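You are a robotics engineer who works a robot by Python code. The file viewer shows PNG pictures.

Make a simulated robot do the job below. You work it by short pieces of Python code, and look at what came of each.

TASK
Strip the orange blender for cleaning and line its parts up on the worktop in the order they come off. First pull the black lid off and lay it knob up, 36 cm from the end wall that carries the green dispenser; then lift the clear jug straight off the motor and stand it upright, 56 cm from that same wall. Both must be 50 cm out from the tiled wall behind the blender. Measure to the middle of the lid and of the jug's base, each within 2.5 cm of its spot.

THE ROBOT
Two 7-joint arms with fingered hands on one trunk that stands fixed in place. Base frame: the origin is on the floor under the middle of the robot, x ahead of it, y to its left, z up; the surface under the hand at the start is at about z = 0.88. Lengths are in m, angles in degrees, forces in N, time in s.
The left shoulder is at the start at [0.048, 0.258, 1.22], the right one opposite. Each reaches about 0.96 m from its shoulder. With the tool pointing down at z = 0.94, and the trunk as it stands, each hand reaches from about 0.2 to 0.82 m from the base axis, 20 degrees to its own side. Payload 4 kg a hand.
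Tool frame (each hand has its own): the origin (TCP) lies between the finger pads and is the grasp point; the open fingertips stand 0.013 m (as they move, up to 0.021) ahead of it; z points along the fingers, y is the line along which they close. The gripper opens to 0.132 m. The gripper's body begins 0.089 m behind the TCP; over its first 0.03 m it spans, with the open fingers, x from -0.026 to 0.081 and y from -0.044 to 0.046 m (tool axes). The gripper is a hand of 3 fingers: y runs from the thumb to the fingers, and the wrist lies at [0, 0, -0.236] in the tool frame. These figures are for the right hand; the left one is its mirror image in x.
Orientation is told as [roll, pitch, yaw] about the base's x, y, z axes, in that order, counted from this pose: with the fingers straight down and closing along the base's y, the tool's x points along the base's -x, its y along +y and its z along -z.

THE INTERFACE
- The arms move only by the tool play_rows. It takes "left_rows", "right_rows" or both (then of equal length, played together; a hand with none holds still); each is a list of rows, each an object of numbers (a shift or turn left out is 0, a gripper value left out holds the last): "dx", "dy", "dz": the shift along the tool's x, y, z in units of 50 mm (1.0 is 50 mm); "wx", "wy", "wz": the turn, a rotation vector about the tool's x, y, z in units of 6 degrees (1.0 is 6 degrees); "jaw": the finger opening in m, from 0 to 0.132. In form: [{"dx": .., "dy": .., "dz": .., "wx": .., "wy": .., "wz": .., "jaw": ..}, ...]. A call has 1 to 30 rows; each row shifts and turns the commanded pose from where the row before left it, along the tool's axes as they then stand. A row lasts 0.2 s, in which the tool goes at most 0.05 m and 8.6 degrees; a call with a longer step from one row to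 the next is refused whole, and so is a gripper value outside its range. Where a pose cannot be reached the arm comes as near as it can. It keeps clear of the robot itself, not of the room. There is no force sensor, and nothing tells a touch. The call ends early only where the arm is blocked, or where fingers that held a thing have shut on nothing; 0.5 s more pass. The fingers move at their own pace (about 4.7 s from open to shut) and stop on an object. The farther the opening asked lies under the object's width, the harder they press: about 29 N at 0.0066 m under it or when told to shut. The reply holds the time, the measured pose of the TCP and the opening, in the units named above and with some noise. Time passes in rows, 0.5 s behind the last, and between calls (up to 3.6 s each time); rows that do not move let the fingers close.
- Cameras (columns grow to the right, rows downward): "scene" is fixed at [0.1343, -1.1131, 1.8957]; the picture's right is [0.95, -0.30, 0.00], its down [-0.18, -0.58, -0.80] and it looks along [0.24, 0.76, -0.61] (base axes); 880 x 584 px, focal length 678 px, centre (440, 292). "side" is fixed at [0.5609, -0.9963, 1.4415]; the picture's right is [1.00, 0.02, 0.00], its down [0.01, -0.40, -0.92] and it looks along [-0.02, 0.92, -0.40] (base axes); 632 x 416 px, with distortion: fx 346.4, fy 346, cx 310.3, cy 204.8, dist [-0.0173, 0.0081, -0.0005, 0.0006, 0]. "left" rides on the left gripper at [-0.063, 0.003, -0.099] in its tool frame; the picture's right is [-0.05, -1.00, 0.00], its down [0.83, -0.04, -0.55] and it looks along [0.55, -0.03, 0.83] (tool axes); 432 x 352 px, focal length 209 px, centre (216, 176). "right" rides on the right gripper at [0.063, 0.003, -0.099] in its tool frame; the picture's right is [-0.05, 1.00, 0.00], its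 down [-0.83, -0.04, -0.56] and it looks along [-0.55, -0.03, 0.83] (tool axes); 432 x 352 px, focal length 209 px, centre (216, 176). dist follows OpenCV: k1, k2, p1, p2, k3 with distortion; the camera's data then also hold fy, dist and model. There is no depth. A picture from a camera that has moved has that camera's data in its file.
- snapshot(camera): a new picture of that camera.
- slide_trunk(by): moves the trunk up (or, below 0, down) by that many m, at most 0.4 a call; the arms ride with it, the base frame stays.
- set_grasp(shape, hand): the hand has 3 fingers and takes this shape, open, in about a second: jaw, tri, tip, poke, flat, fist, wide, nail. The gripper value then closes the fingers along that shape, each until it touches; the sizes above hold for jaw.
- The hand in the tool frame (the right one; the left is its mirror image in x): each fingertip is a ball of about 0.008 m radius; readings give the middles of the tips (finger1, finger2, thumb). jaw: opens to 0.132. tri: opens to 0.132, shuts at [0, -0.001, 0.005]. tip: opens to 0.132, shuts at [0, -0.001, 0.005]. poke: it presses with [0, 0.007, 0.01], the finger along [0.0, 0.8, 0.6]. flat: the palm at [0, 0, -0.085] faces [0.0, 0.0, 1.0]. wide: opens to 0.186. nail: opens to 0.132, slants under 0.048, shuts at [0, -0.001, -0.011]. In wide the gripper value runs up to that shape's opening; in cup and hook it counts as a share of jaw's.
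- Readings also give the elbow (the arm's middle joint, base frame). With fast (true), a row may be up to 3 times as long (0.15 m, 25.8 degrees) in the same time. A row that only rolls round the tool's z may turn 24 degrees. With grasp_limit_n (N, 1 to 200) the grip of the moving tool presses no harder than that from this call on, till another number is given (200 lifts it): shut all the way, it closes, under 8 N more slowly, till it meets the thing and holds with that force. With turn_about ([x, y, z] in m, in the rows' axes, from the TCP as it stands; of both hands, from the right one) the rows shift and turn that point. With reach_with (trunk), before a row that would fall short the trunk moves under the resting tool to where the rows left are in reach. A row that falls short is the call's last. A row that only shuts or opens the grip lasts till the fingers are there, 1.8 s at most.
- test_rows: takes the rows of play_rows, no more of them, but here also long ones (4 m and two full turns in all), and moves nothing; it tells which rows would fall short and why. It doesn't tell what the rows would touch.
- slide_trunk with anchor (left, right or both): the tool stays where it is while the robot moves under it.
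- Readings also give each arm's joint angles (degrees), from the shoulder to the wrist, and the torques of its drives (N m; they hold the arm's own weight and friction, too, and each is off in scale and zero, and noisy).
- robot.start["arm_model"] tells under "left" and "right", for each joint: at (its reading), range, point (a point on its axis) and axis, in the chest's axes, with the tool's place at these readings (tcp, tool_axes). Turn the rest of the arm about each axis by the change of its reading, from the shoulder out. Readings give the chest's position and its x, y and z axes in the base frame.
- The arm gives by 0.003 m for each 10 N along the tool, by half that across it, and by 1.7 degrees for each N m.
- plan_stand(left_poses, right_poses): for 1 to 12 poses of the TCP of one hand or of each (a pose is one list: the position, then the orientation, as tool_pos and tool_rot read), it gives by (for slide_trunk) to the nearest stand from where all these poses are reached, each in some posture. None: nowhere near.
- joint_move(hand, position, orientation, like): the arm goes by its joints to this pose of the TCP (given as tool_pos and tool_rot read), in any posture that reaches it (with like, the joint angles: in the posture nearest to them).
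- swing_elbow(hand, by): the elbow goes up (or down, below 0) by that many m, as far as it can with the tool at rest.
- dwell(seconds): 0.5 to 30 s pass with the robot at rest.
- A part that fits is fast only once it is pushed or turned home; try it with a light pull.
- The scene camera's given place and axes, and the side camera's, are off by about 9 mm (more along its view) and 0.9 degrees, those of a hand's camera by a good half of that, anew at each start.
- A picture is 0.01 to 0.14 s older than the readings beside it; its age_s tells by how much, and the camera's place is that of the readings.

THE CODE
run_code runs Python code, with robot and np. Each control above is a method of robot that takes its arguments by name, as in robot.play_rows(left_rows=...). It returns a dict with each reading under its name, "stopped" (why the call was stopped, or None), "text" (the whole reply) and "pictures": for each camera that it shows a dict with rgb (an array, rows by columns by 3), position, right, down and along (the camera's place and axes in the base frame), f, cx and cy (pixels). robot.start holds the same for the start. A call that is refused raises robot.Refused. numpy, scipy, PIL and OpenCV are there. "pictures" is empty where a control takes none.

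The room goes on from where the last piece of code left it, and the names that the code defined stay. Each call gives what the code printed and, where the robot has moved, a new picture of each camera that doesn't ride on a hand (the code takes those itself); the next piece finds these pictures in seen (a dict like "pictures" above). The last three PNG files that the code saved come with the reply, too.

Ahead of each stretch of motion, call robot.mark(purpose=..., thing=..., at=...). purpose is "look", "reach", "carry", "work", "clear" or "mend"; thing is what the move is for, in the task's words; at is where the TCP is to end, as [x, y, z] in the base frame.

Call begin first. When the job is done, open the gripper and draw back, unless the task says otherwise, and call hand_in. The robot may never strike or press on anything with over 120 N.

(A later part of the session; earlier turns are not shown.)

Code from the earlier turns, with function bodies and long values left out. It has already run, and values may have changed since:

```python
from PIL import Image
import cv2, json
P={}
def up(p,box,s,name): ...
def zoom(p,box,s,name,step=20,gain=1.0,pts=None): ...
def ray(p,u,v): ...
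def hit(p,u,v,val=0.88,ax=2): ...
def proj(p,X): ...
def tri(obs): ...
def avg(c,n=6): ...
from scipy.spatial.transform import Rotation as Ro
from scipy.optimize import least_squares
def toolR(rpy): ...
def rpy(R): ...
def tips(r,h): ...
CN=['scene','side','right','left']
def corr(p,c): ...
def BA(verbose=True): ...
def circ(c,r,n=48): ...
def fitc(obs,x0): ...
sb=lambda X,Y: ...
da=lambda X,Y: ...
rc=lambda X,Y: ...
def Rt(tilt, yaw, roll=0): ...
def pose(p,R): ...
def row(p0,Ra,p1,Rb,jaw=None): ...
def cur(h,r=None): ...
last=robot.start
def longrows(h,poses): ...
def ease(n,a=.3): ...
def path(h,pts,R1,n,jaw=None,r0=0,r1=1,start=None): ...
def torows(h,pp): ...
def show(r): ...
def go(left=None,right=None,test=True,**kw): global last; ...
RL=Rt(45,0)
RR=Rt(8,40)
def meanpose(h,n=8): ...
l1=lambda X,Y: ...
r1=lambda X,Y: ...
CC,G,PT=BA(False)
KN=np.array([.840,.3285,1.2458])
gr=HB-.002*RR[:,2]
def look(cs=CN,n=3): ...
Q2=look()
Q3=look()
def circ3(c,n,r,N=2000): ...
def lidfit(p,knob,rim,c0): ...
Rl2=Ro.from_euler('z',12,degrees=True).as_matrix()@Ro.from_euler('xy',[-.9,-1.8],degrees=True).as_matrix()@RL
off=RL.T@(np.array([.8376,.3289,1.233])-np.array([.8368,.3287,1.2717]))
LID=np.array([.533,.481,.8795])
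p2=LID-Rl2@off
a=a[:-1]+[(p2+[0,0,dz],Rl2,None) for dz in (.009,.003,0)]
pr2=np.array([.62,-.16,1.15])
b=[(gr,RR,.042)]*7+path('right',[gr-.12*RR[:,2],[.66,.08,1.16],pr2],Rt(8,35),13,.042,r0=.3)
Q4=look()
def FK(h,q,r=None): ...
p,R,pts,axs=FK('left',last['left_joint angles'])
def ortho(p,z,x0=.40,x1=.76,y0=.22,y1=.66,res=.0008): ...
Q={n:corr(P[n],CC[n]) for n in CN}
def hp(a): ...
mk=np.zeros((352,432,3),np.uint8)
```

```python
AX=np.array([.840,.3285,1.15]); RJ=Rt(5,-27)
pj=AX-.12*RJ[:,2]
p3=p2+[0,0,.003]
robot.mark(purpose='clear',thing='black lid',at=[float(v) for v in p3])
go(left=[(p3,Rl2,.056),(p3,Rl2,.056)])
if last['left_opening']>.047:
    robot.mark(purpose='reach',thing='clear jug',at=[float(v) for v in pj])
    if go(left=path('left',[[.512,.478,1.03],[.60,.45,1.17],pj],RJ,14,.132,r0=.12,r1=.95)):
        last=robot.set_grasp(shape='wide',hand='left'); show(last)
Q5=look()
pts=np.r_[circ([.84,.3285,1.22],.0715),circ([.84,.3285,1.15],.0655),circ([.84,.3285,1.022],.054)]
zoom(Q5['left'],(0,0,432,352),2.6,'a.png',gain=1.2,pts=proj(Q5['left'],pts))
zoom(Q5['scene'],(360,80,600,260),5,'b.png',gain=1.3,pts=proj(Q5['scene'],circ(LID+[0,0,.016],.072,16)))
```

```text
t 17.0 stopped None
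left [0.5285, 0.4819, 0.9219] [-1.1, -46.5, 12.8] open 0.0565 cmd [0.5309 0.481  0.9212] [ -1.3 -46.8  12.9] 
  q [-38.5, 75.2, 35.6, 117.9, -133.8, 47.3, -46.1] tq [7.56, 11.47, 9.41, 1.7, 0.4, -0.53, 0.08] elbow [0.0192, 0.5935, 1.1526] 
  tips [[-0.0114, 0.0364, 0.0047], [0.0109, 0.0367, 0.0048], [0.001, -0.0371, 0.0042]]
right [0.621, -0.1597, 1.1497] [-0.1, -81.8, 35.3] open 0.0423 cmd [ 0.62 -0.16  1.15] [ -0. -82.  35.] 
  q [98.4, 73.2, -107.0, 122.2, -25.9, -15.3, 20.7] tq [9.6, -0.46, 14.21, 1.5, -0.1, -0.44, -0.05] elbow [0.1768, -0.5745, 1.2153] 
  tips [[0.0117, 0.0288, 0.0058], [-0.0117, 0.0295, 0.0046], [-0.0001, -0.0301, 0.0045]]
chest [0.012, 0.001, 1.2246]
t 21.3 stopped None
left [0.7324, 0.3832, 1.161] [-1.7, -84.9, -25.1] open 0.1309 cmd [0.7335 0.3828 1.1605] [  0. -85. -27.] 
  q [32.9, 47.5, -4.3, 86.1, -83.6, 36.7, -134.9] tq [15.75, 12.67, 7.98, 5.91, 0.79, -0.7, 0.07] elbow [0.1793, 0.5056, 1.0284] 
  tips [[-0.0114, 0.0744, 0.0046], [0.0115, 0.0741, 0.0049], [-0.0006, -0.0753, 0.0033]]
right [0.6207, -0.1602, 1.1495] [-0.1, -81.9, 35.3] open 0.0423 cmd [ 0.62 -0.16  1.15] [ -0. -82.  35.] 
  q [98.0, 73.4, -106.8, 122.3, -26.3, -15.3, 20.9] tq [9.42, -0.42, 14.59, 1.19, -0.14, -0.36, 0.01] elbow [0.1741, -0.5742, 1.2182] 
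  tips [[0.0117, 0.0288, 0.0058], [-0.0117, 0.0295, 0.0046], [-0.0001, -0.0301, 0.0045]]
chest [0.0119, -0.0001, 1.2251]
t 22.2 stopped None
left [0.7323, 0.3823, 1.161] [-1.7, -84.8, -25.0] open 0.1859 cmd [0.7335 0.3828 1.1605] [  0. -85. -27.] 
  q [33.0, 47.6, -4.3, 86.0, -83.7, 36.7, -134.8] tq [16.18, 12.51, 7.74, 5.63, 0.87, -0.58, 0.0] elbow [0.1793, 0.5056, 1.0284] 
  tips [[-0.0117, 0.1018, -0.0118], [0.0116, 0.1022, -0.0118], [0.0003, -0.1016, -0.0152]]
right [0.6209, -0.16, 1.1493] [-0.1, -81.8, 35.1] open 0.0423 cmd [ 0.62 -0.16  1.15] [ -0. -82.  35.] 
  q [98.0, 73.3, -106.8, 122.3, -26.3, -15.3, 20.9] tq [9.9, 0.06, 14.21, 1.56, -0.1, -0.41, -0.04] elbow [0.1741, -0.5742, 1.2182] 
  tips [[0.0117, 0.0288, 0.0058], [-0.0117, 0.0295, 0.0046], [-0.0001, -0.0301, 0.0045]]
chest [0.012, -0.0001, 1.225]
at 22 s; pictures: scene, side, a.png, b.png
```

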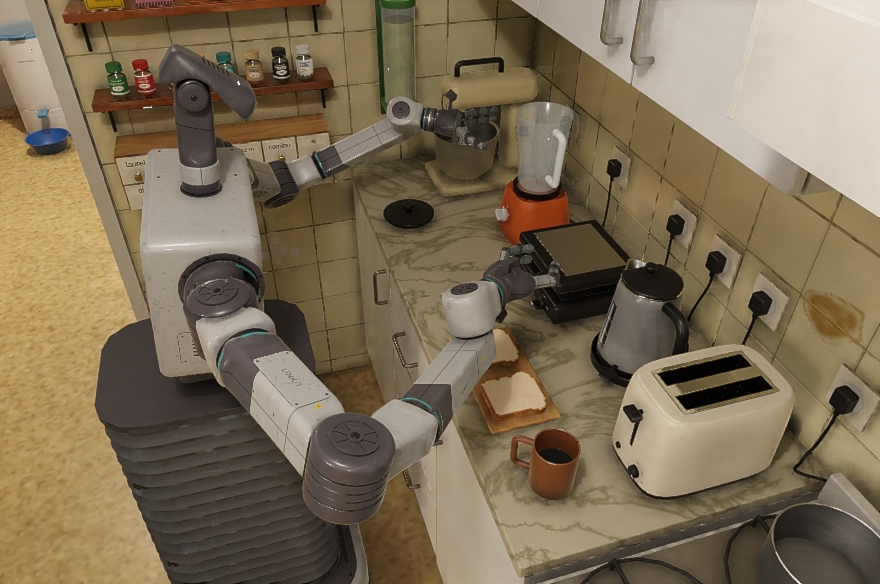

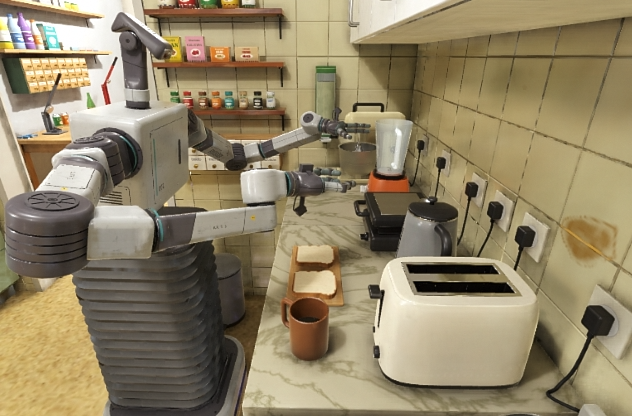

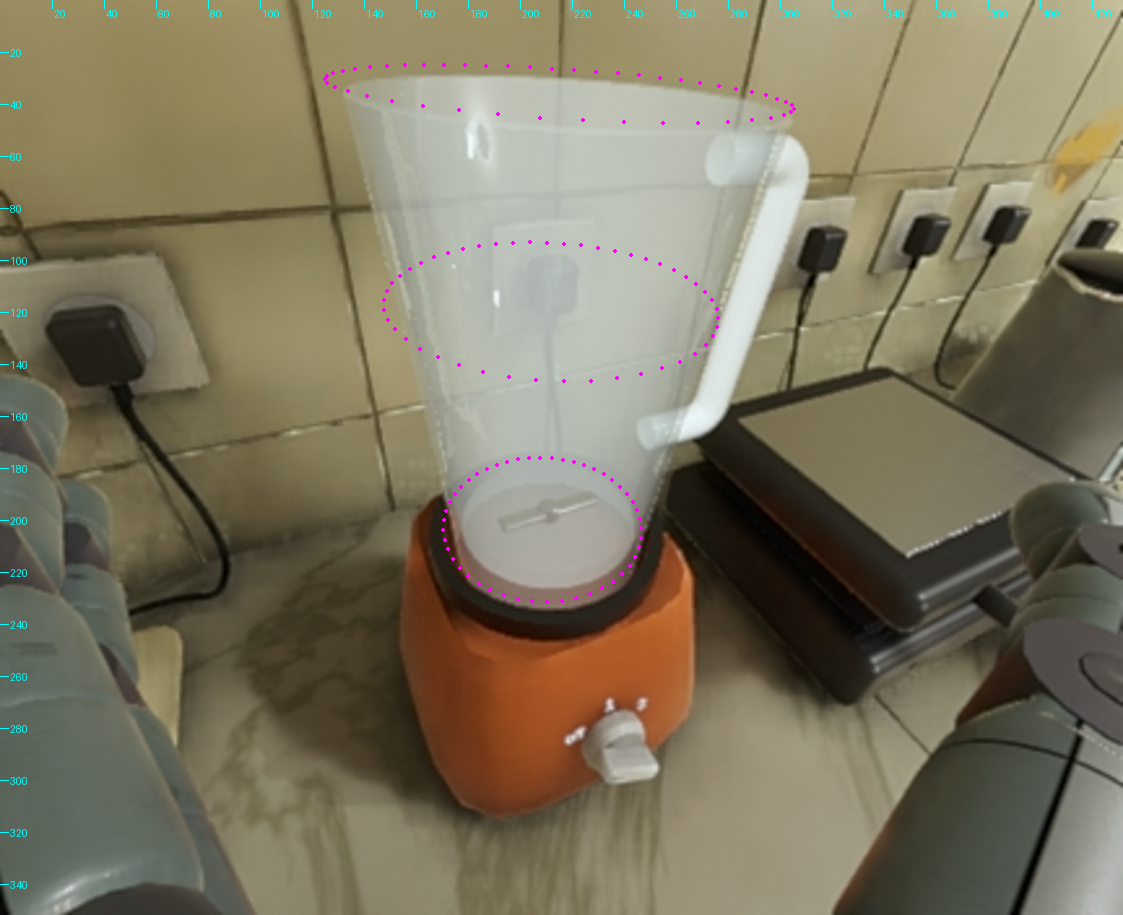

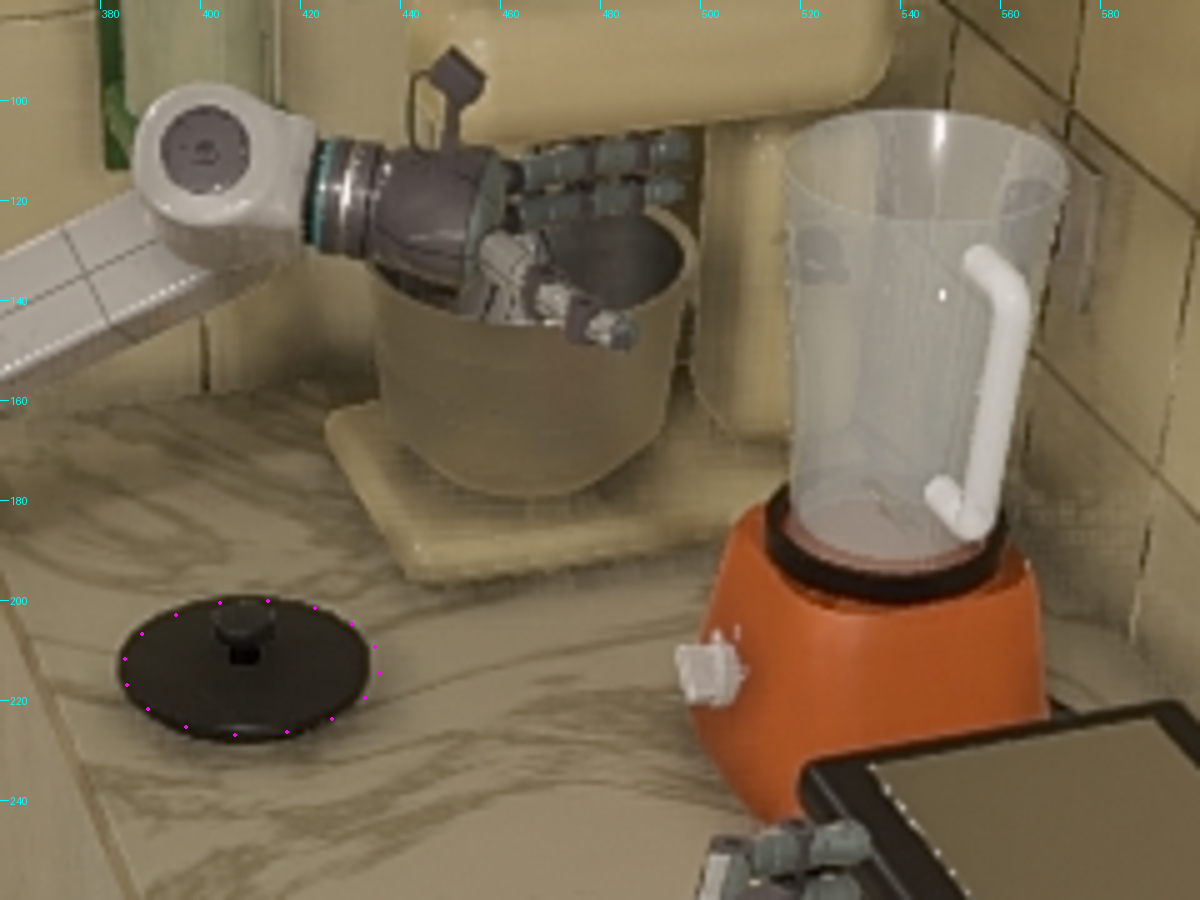

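```python
l5=lambda X,Y:(Q5['left'],X/2.6,Y/2.6); s5=lambda X,Y:(Q5['scene'],360+X/5,80+Y/5)
print('rim',fitc([l5(345,92),l5(795,121),l5(550,128),l5(560,79),l5(450,75),l5(700,95),l5(690,134),s5(783,165),s5(1068,172),s5(925,110),s5(925,222)],[.84,.328,1.218,.069]))
print('collar outer top',fitc([l5(428,530),l5(664,535),l5(550,628),l5(465,598),l5(635,600),s5(766,518),s5(1007,530),s5(885,588)],[.84,.328,1.025,.064]))
print('collar inner top',fitc([l5(550,608),l5(480,587),l5(620,585),s5(885,576),s5(820,560),s5(960,560),s5(783,520)],[.84,.328,1.025,.055]))
print('floor',fitc([l5(461,535),l5(632,537),l5(547,588),l5(547,483),s5(885,557),s5(797,520)],[.84,.328,1.02,.048]))
for X,Y in [(365,170),(403,305),(440,440),(770,190),(715,320),(672,445)]:
    o,d=ray(*l5(X,Y)); t=((AX[:2]-o[:2])@d[:2])/(d[:2]@d[:2]); q=o+t*d; print(q,np.linalg.norm(q[:2]-AX[:2]))
print('collar bottom', [hit(*l5(550,640),z) for z in (1.005,1.01,1.015)])
print('lid',[hit(*s5(*q),.897) for q in [(117,668),(371,665),(245,595),(245,738)]])
zoom(Q5['left'],(140,150,290,280),8,'a.png',gain=1.3)
```

```text
rim (array([0.8385, 0.3257, 1.2174, 0.0694]), array([ 0.3,  0.4, -1. , -0.7, -0.3, -1.5, -0.6, -0.2,  0.1, -0.1, -0.5]))
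collar outer top (array([0.8385, 0.3261, 1.0177, 0.0644]), array([ 0.7, -0. ,  0.5, -0.8,  0.2, -0.6, -0.5,  0. ]))
collar inner top (array([0.8365, 0.3273, 1.018 , 0.0521]), array([-0.1,  0.1,  0.1,  0.2, -0.2, -0.2, -0.2]))
floor (array([0.8333, 0.3295, 1.0225, 0.0432]), array([ 1.9,  2.1, -2.2, -2.9, -0.1, -0.6]))
[0.8495 0.3923 1.1963] 0.06453828749486466
[0.8503 0.3862 1.1501] 0.05859214989451863
[0.8509 0.3778 1.0835] 0.05050593785443583
[0.789  0.2792 1.1983] 0.07097109274826346
[0.7956 0.2824 1.152 ] 0.06402478216168996
[0.8003 0.2851 1.09  ] 0.05879456880672519
collar bottom [array([0.7806, 0.3514, 1.005 ]), array([0.7779, 0.3529, 1.01  ]), array([0.7751, 0.3544, 1.015 ])]
lid [array([0.4594, 0.4979, 0.897 ]), array([0.5963, 0.4603, 0.897 ]), array([0.5486, 0.5551, 0.897 ]), array([0.5092, 0.4075, 0.897 ])]
at 22 s; pictures: a.png
```

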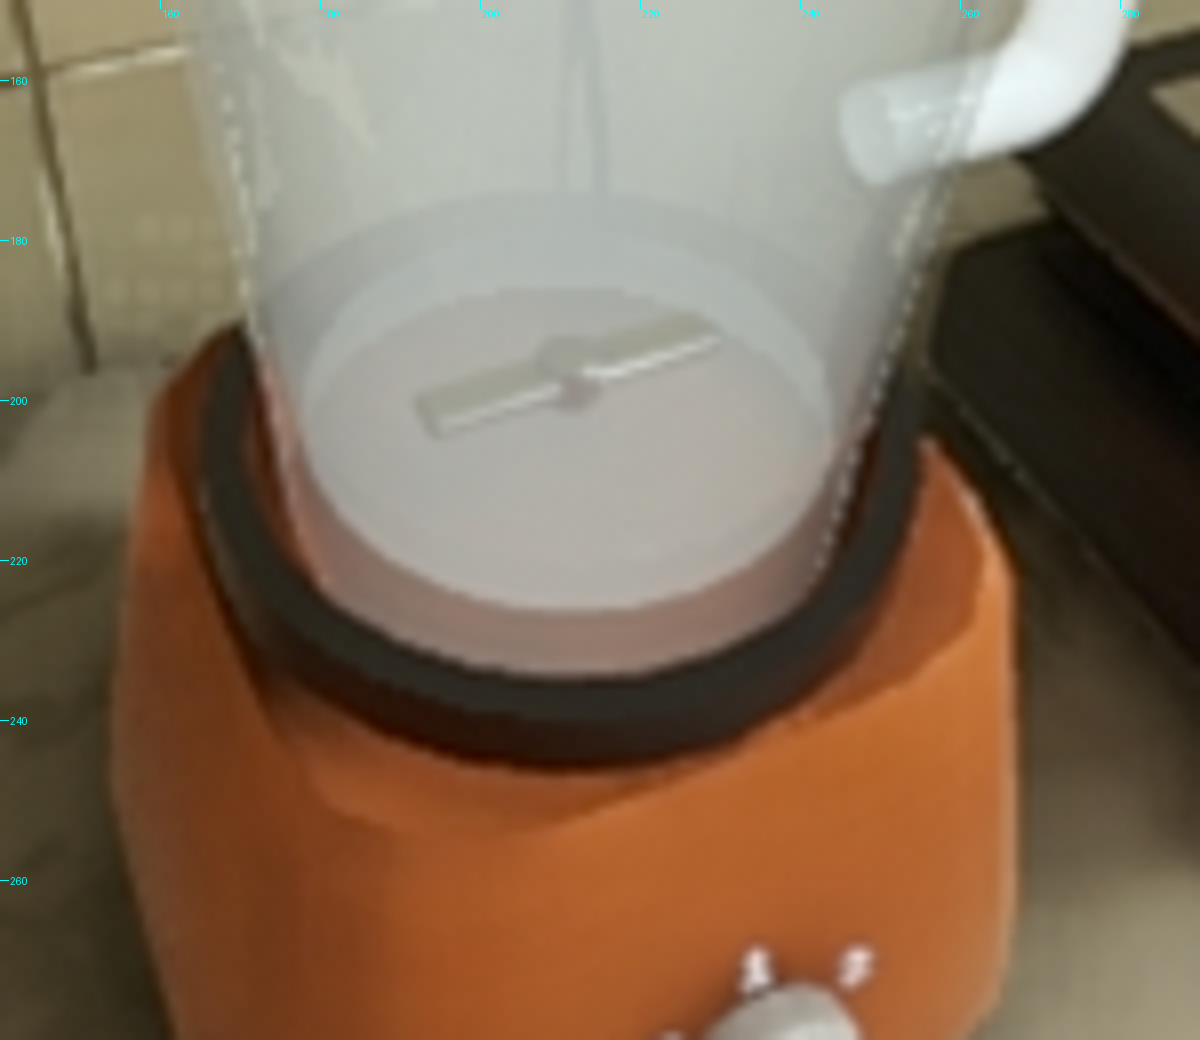

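```python
AX=np.array([.839,.3265,1.15])
gj=AX.copy()
robot.mark(purpose='reach',thing='clear jug',at=[float(v) for v in gj])
go(left=path('left',[gj],RJ,7,.146))
tz=np.mean(np.array(last['left_fingertips'])[:,2]); print('tip z',tz)
if not last['stopped'] and tz>-.004:
    go(left=[(gj,RJ,.105)])
Q6=look()
zoom(Q6['left'],(0,0,432,352),2.6,'a.png',gain=1.2)
zoom(Q6['scene'],(440,70,600,260),6,'b.png',gain=1.3)
zoom(Q6['side'],(320,90,440,200),8,'c.png',gain=1.2)
```

```text
t 24.0 stopped None
left [0.836, 0.3258, 1.1526] [-1.8, -84.8, -24.8] open 0.1402 cmd [0.839  0.3265 1.15  ] [ -0. -85. -27.] 
  q [52.1, 34.4, -16.2, 65.8, -88.6, 35.2, -141.2] tq [21.77, 7.24, 5.75, 7.44, 0.8, -0.57, 0.02] elbow [0.272, 0.4435, 1.0444] 
  tips [[-0.0123, 0.0804, 0.0015], [0.012, 0.0805, 0.0019], [0.0004, -0.08, 0.0]]
right [0.6208, -0.1602, 1.1494] [-0.1, -81.9, 35.2] open 0.0423 cmd [ 0.62 -0.16  1.15] [ -0. -82.  35.] 
  q [98.1, 73.5, -106.8, 122.4, -26.3, -15.4, 20.9] tq [9.46, 0.44, 14.44, 1.67, -0.13, -0.38, -0.03] elbow [0.1741, -0.5742, 1.2182] 
  tips [[0.0117, 0.0288, 0.0058], [-0.0117, 0.0295, 0.0046], [-0.0001, -0.0301, 0.0045]]
chest [0.0129, 0.0006, 1.2244]
tip z 0.0011333333333333334
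t 25.6 stopped None
left [0.8371, 0.3261, 1.1524] [0.7, -84.8, -27.7] open 0.1206 cmd [0.839  0.3265 1.15  ] [ -0. -85. -27.] 
  q [52.3, 34.2, -16.1, 65.3, -88.1, 35.6, -142.2] tq [21.02, 5.3, 4.78, 6.78, 0.83, 0.14, 0.0] elbow [0.2728, 0.4433, 1.0438] 
  tips [[-0.0121, 0.0673, 0.0046], [0.0118, 0.0647, 0.0054], [0.0004, -0.0707, 0.0055]]
right [0.6209, -0.1604, 1.1513] [-0.1, -81.9, 35.2] open 0.0423 cmd [ 0.62 -0.16  1.15] [ -0. -82.  35.] 
  q [98.1, 73.4, -106.8, 122.4, -26.3, -15.4, 20.9] tq [9.48, -0.11, 14.5, 1.24, -0.15, -0.39, -0.02] elbow [0.1741, -0.5742, 1.2182] 
  tips [[0.0117, 0.0288, 0.0058], [-0.0117, 0.0295, 0.0046], [-0.0001, -0.0301, 0.0045]]
chest [0.0127, 0.0006, 1.2245]
at 26 s; pictures: scene, side, a.png, b.png, c.png
```

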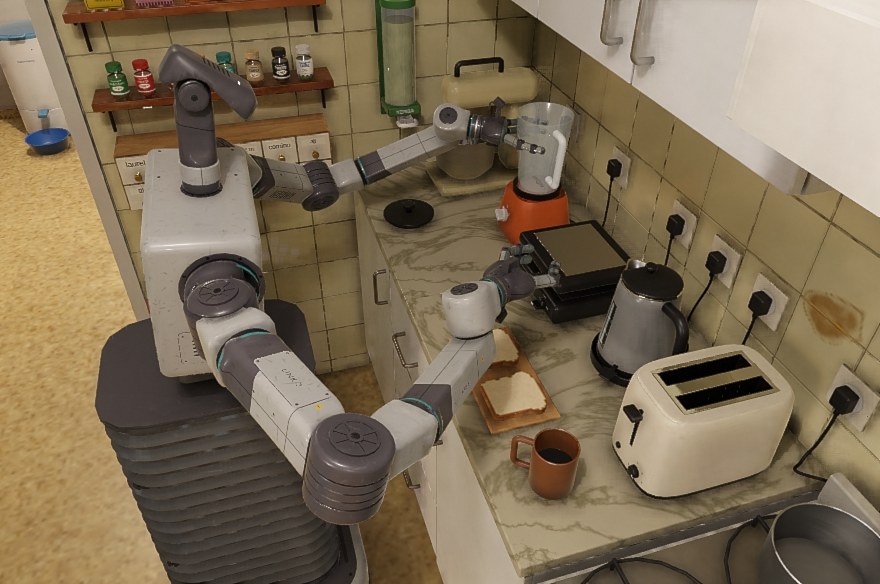

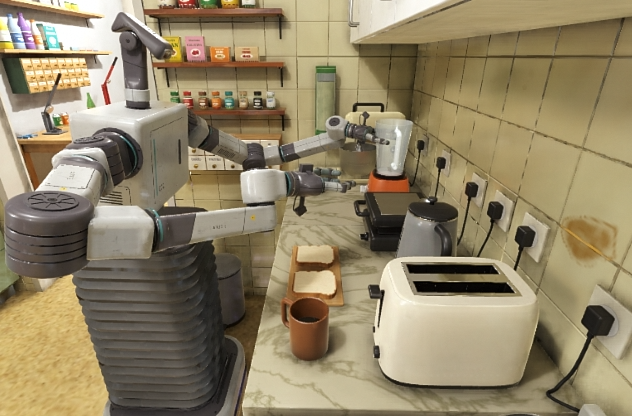

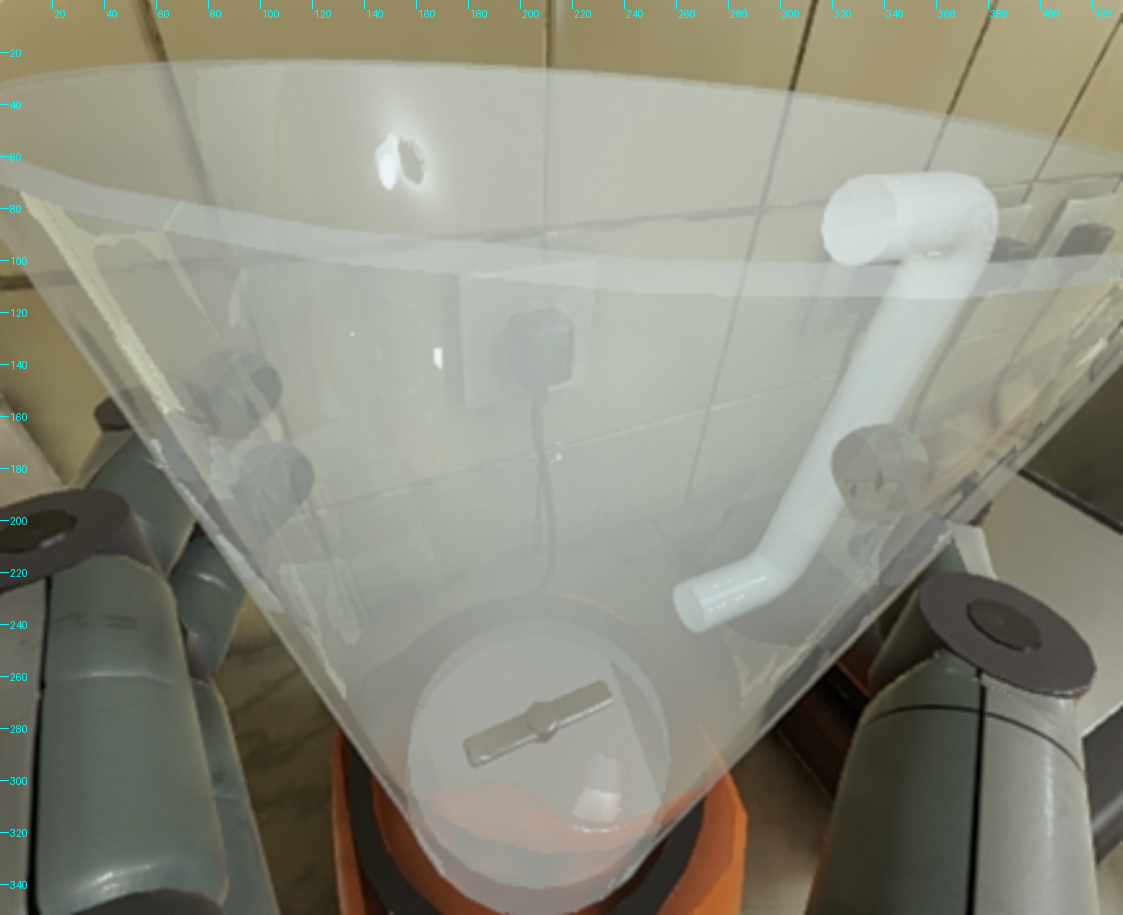

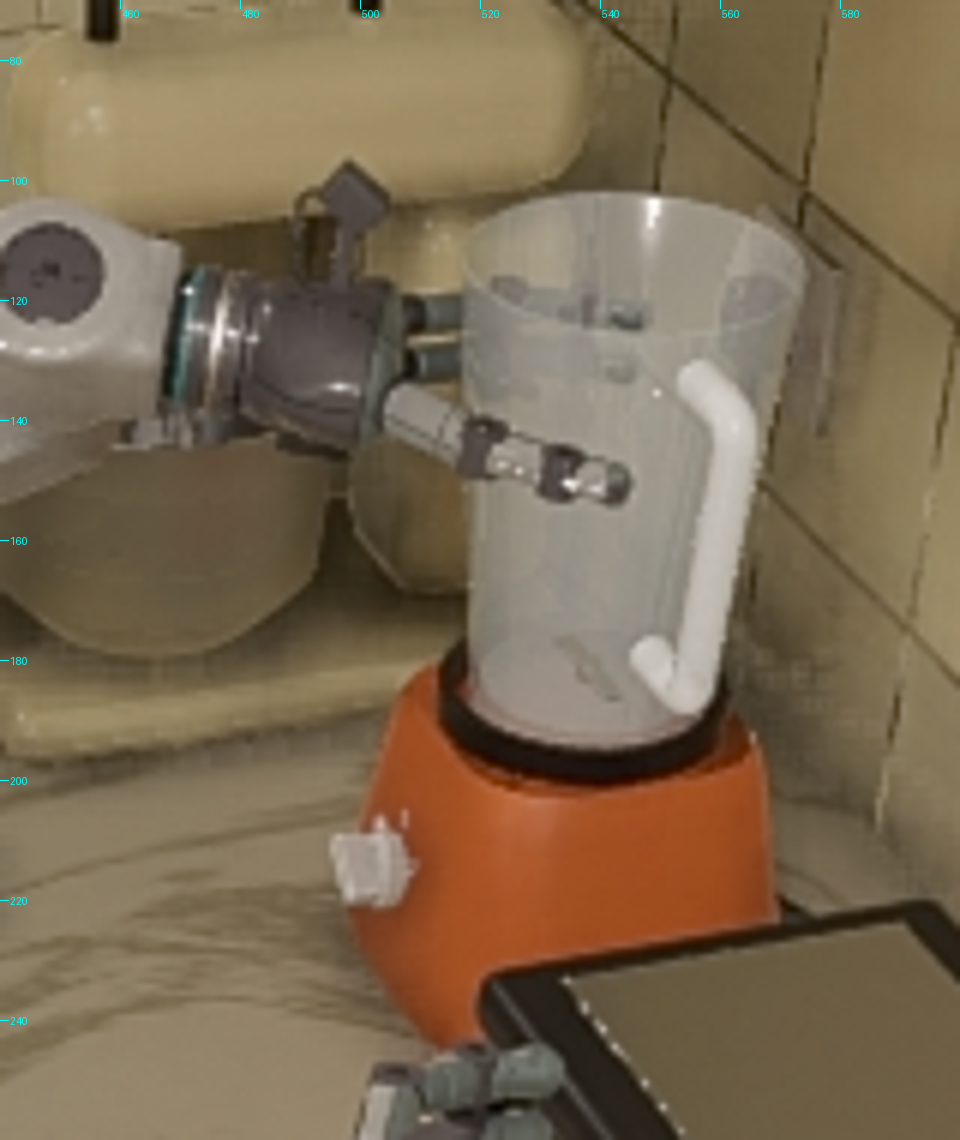

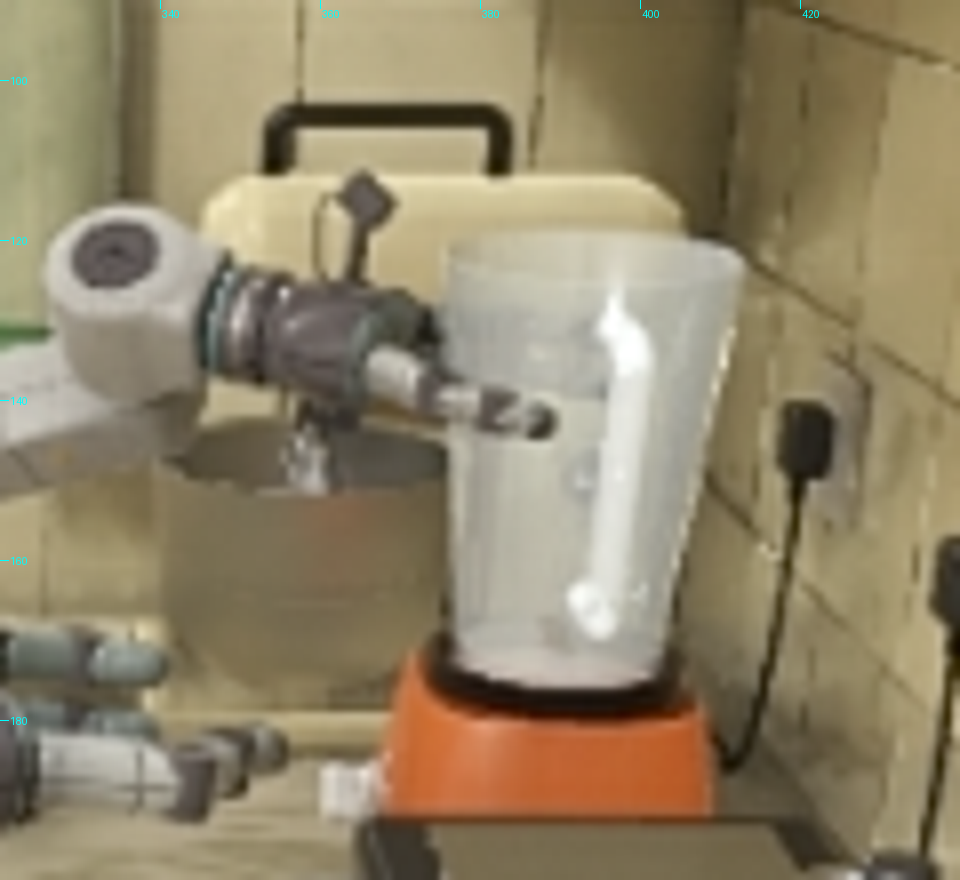

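```python
p4=gj+[0,0,.05]
robot.mark(purpose='work',thing='clear jug',at=[float(v) for v in p4])
go(left=path('left',[p4],RJ,8))
Q7=look()
pts=np.r_[circ([.8385,.326,1.2674],.0694,24),circ([.8385,.326,1.059],.05,24)]
zoom(Q7['left'],(0,0,432,352),2.6,'a.png',gain=1.2)
zoom(Q7['scene'],(470,60,600,220),7,'b.png',gain=1.3,pts=proj(Q7['scene'],pts))
zoom(Q7['side'],(340,90,440,200),9,'c.png',gain=1.2,pts=proj(Q7['side'],pts))
```

```text
t 28.1 stopped None
left [0.8371, 0.3268, 1.2012] [0.7, -84.6, -28.0] open 0.1202 cmd [0.839  0.3265 1.2   ] [  0. -85. -27.] 
  q [57.5, 36.5, -18.3, 66.1, -90.9, 37.8, -135.3] tq [25.69, 7.28, 8.61, 8.64, 1.58, -1.51, 0.13] elbow [0.2813, 0.4527, 1.0676] 
  tips [[-0.0121, 0.0673, 0.0046], [0.0129, 0.0647, 0.0047], [0.0004, -0.0707, 0.0055]]
right [0.6207, -0.1598, 1.1501] [-0.1, -81.8, 35.0] open 0.0423 cmd [ 0.62 -0.16  1.15] [ -0. -82.  35.] 
  q [98.1, 73.5, -106.9, 122.5, -26.2, -15.4, 20.8] tq [9.78, 0.3, 14.28, 1.66, -0.12, -0.42, -0.04] elbow [0.1718, -0.5747, 1.216] 
  tips [[0.0117, 0.0288, 0.0058], [-0.0117, 0.0295, 0.0046], [-0.0001, -0.0301, 0.0045]]
chest [0.0139, 0.0012, 1.2246]
at 28 s; pictures: scene, side, a.png, b.png, c.png
```

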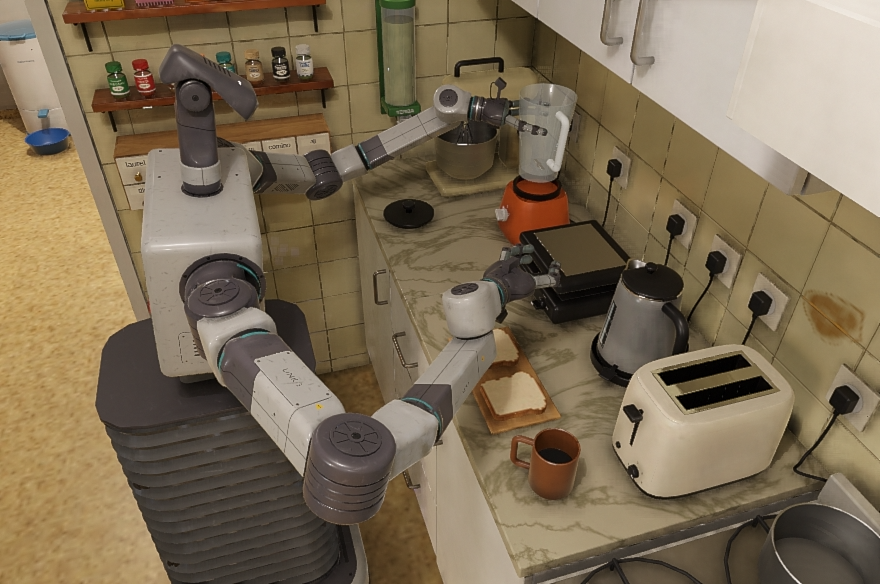

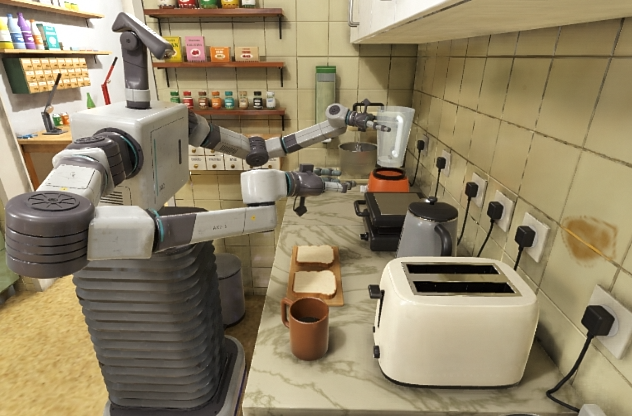

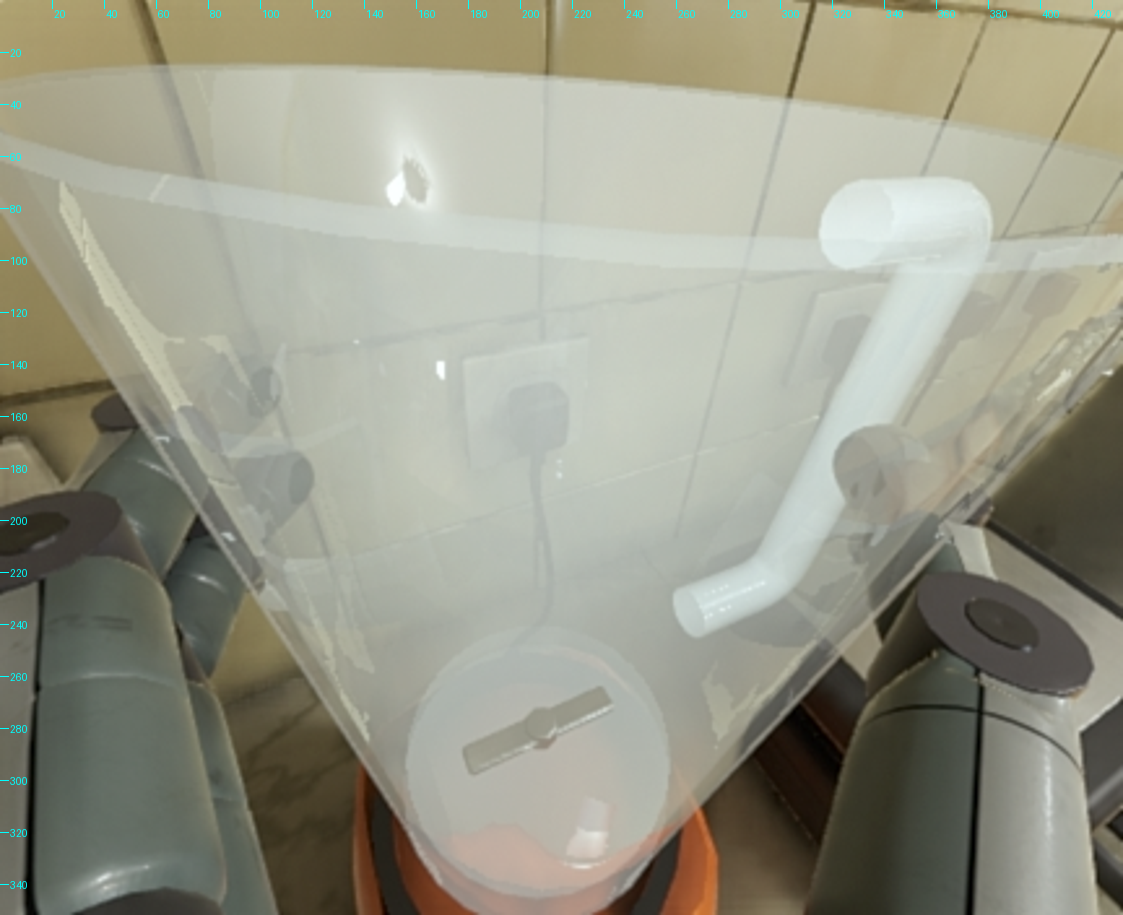

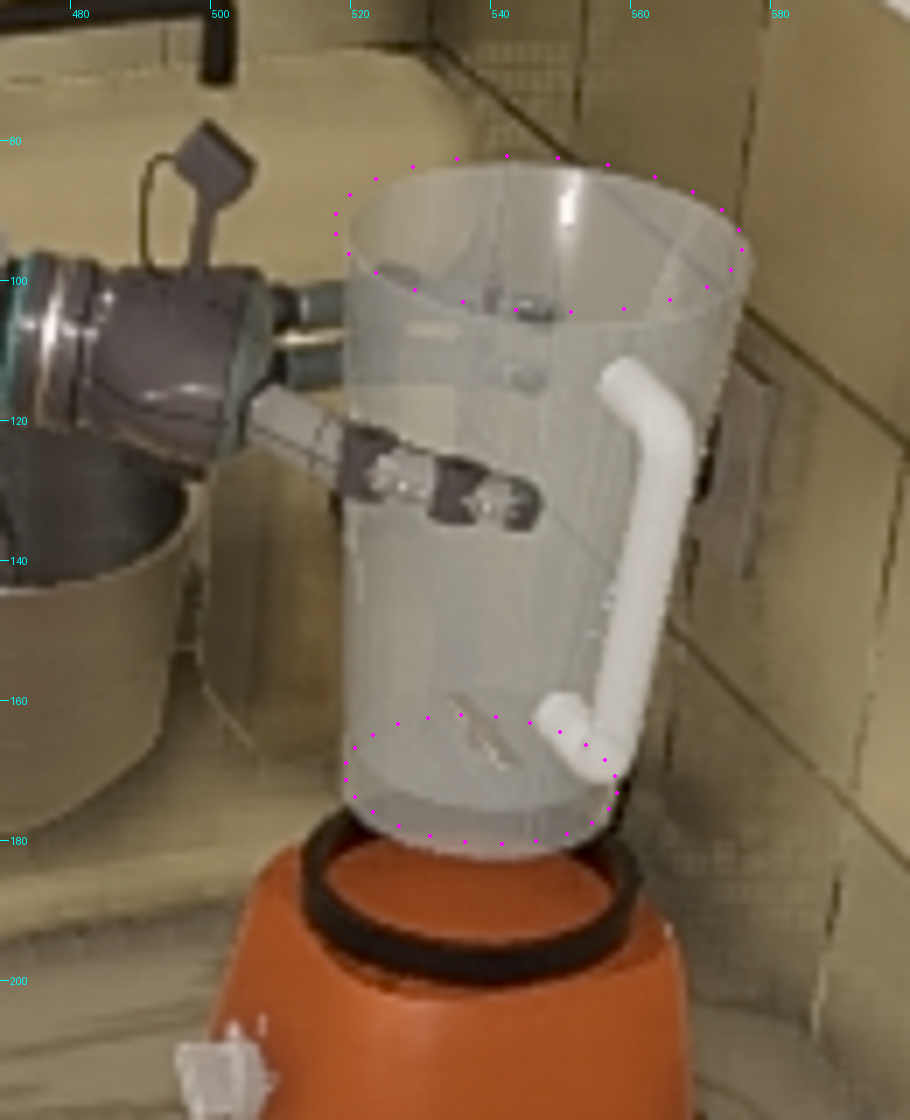

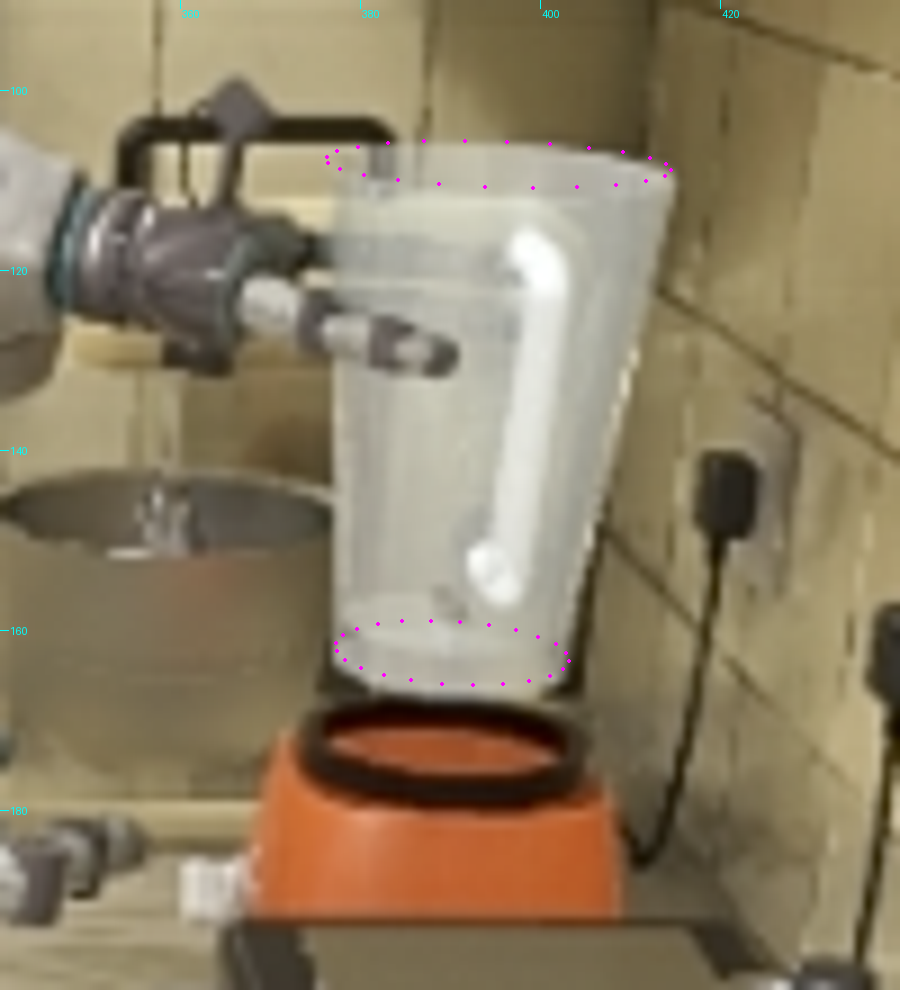

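```python
s7=lambda X,Y:(Q7['scene'],470+X/7,60+Y/7); d7=lambda X,Y:(Q7['side'],340+X/9,90+Y/9); l7=lambda X,Y:(Q7['left'],X/2.6,Y/2.6)
top=fitc([s7(347,232),s7(752,262),s7(540,161),s7(560,324),s7(680,190),s7(400,180),d7(336,163),d7(677,180),d7(500,143),l7(560,76),l7(200,65),l7(950,120)],[.84,.324,1.266,.069]);print('top',top)
bot=fitc([s7(343,790),s7(618,805),s7(490,859),s7(400,840),s7(580,842),d7(333,662),d7(566,672),d7(450,699),l7(440,885),l7(630,893)],[.838,.326,1.054,.05]);print('bot',bot)
print('blade',tri([s7(482,731),l7(541,726),d7(452,603)]))
print('floor',[hit(*l7(*q),1.068) for q in [(406,765),(669,765),(540,630),(540,892)]])
print('handle',tri([s7(622,378),l7(857,224),d7(524,247)]),tri([s7(560,712),l7(690,612),d7(486,560)]))
```

```text
top (array([0.8424, 0.3247, 1.266 , 0.0701]), array([-0.4, -0.2, -0.1,  1. , -0.7, -0.4, -0.2, -0. ,  0.2, -2. ,  1.8,
       -0.2]))
bot (array([0.8358, 0.3244, 1.0568, 0.053 ]), array([-1.4, -0.1,  0.4, -0.2,  0.1, -0.4, -0.2,  0.7,  0.1,  0.3]))
blade (array([0.836 , 0.3253, 1.0799]), [array([-0.2, -0.3]), array([-0.1, -1.5]), array([-0.2,  0.3])])
floor [array([0.8475, 0.3723, 1.068 ]), array([0.8071, 0.2872, 1.068 ]), array([0.8773, 0.3063, 1.068 ]), array([0.794 , 0.3446, 1.068 ])]
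handle (array([0.8374, 0.2523, 1.245 ]), [array([-0.5,  0.1]), array([ 0.5, -1.2]), array([0.3, 0.1])]) (array([0.8364, 0.2677, 1.1147]), [array([-0.5,  0.1]), array([-0.5, -2.1]), array([-0.1,  0.2])])
at 28 s; pictures: none, as the robot has not moved
```

```python
offj=RJ.T@(np.array([.8365,.3265,1.0545])-np.array([.8371,.3268,1.2012]))
RJ2=Rt(3.5,-42); JUG=np.array([.534,.281,.880]); p5=JUG-RJ2@offj; print(p5)
a=path('left',[[.68,.31,1.21],[p5[0],p5[1],1.22],[p5[0],p5[1],1.14],p5+[0,0,.012]],RJ2,15,r0=.1,r1=.85)
a=a[:-1]+[(p5+[0,0,dz],RJ2,None) for dz in (.008,.003,0)]
robot.mark(purpose='carry',thing='clear jug',at=[float(v) for v in p5])
go(left=a)
Q8=look()
pts=np.r_[circ([.533,.281,1.092],.0694,24),circ([.533,.281,.881],.051,24)]
zoom(Q8['left'],(0,0,432,352),2.6,'a.png',gain=1.2)
zoom(Q8['scene'],(330,140,490,310),7,'b.png',gain=1.3,pts=proj(Q8['scene'],pts))
p,R,pts_,axs=FK('left',last['left_joint angles'])
print('per N up at TCP',[round(float(-np.cross(p-pts_[i],[0,0,1])@axs[i]),3) for i in range(7)])
print('gravity of hand (1.1Nm)',[round(float(np.cross(R[:,2],[0,0,1.1])@axs[i]),3) for i in (4,5)])
```

```text
[0.5318 0.2837 1.0267]
t 32.5 stopped None
left [0.5293, 0.2837, 1.0276] [1.2, -86.1, -43.1] open 0.1202 cmd [0.5318 0.2837 1.0267] [ -0.  -86.5 -42. ] 
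  q [-10.6, 31.1, 15.7, 113.7, -72.6, 44.5, -160.4] tq [7.52, 9.2, 5.97, 7.89, 1.06, -0.36, -0.08] elbow [-0.0053, 0.4406, 0.9367] 
  tips [[-0.0125, 0.0661, 0.0047], [0.0129, 0.0647, 0.0047], [-0.0005, -0.0721, 0.0043]]
right [0.6203, -0.1599, 1.1503] [-0.1, -81.8, 35.0] open 0.0423 cmd [ 0.62 -0.16  1.15] [ -0. -82.  35.] 
  q [98.2, 73.3, -106.9, 122.2, -26.1, -15.3, 20.8] tq [9.58, -0.38, 14.39, 1.46, -0.13, -0.43, -0.02] elbow [0.1746, -0.5738, 1.2134] 
  tips [[0.0117, 0.0288, 0.0058], [-0.0117, 0.0295, 0.0046], [-0.0001, -0.0301, 0.0045]]
chest [0.0119, 0.0005, 1.2239]
per N up at TCP [-0.479, -0.024, -0.254, -0.422, -0.174, 0.08, 0.0]
gravity of hand (1.1Nm) [0.723, -0.374]
at 32 s; pictures: scene, side, a.png, b.png
```

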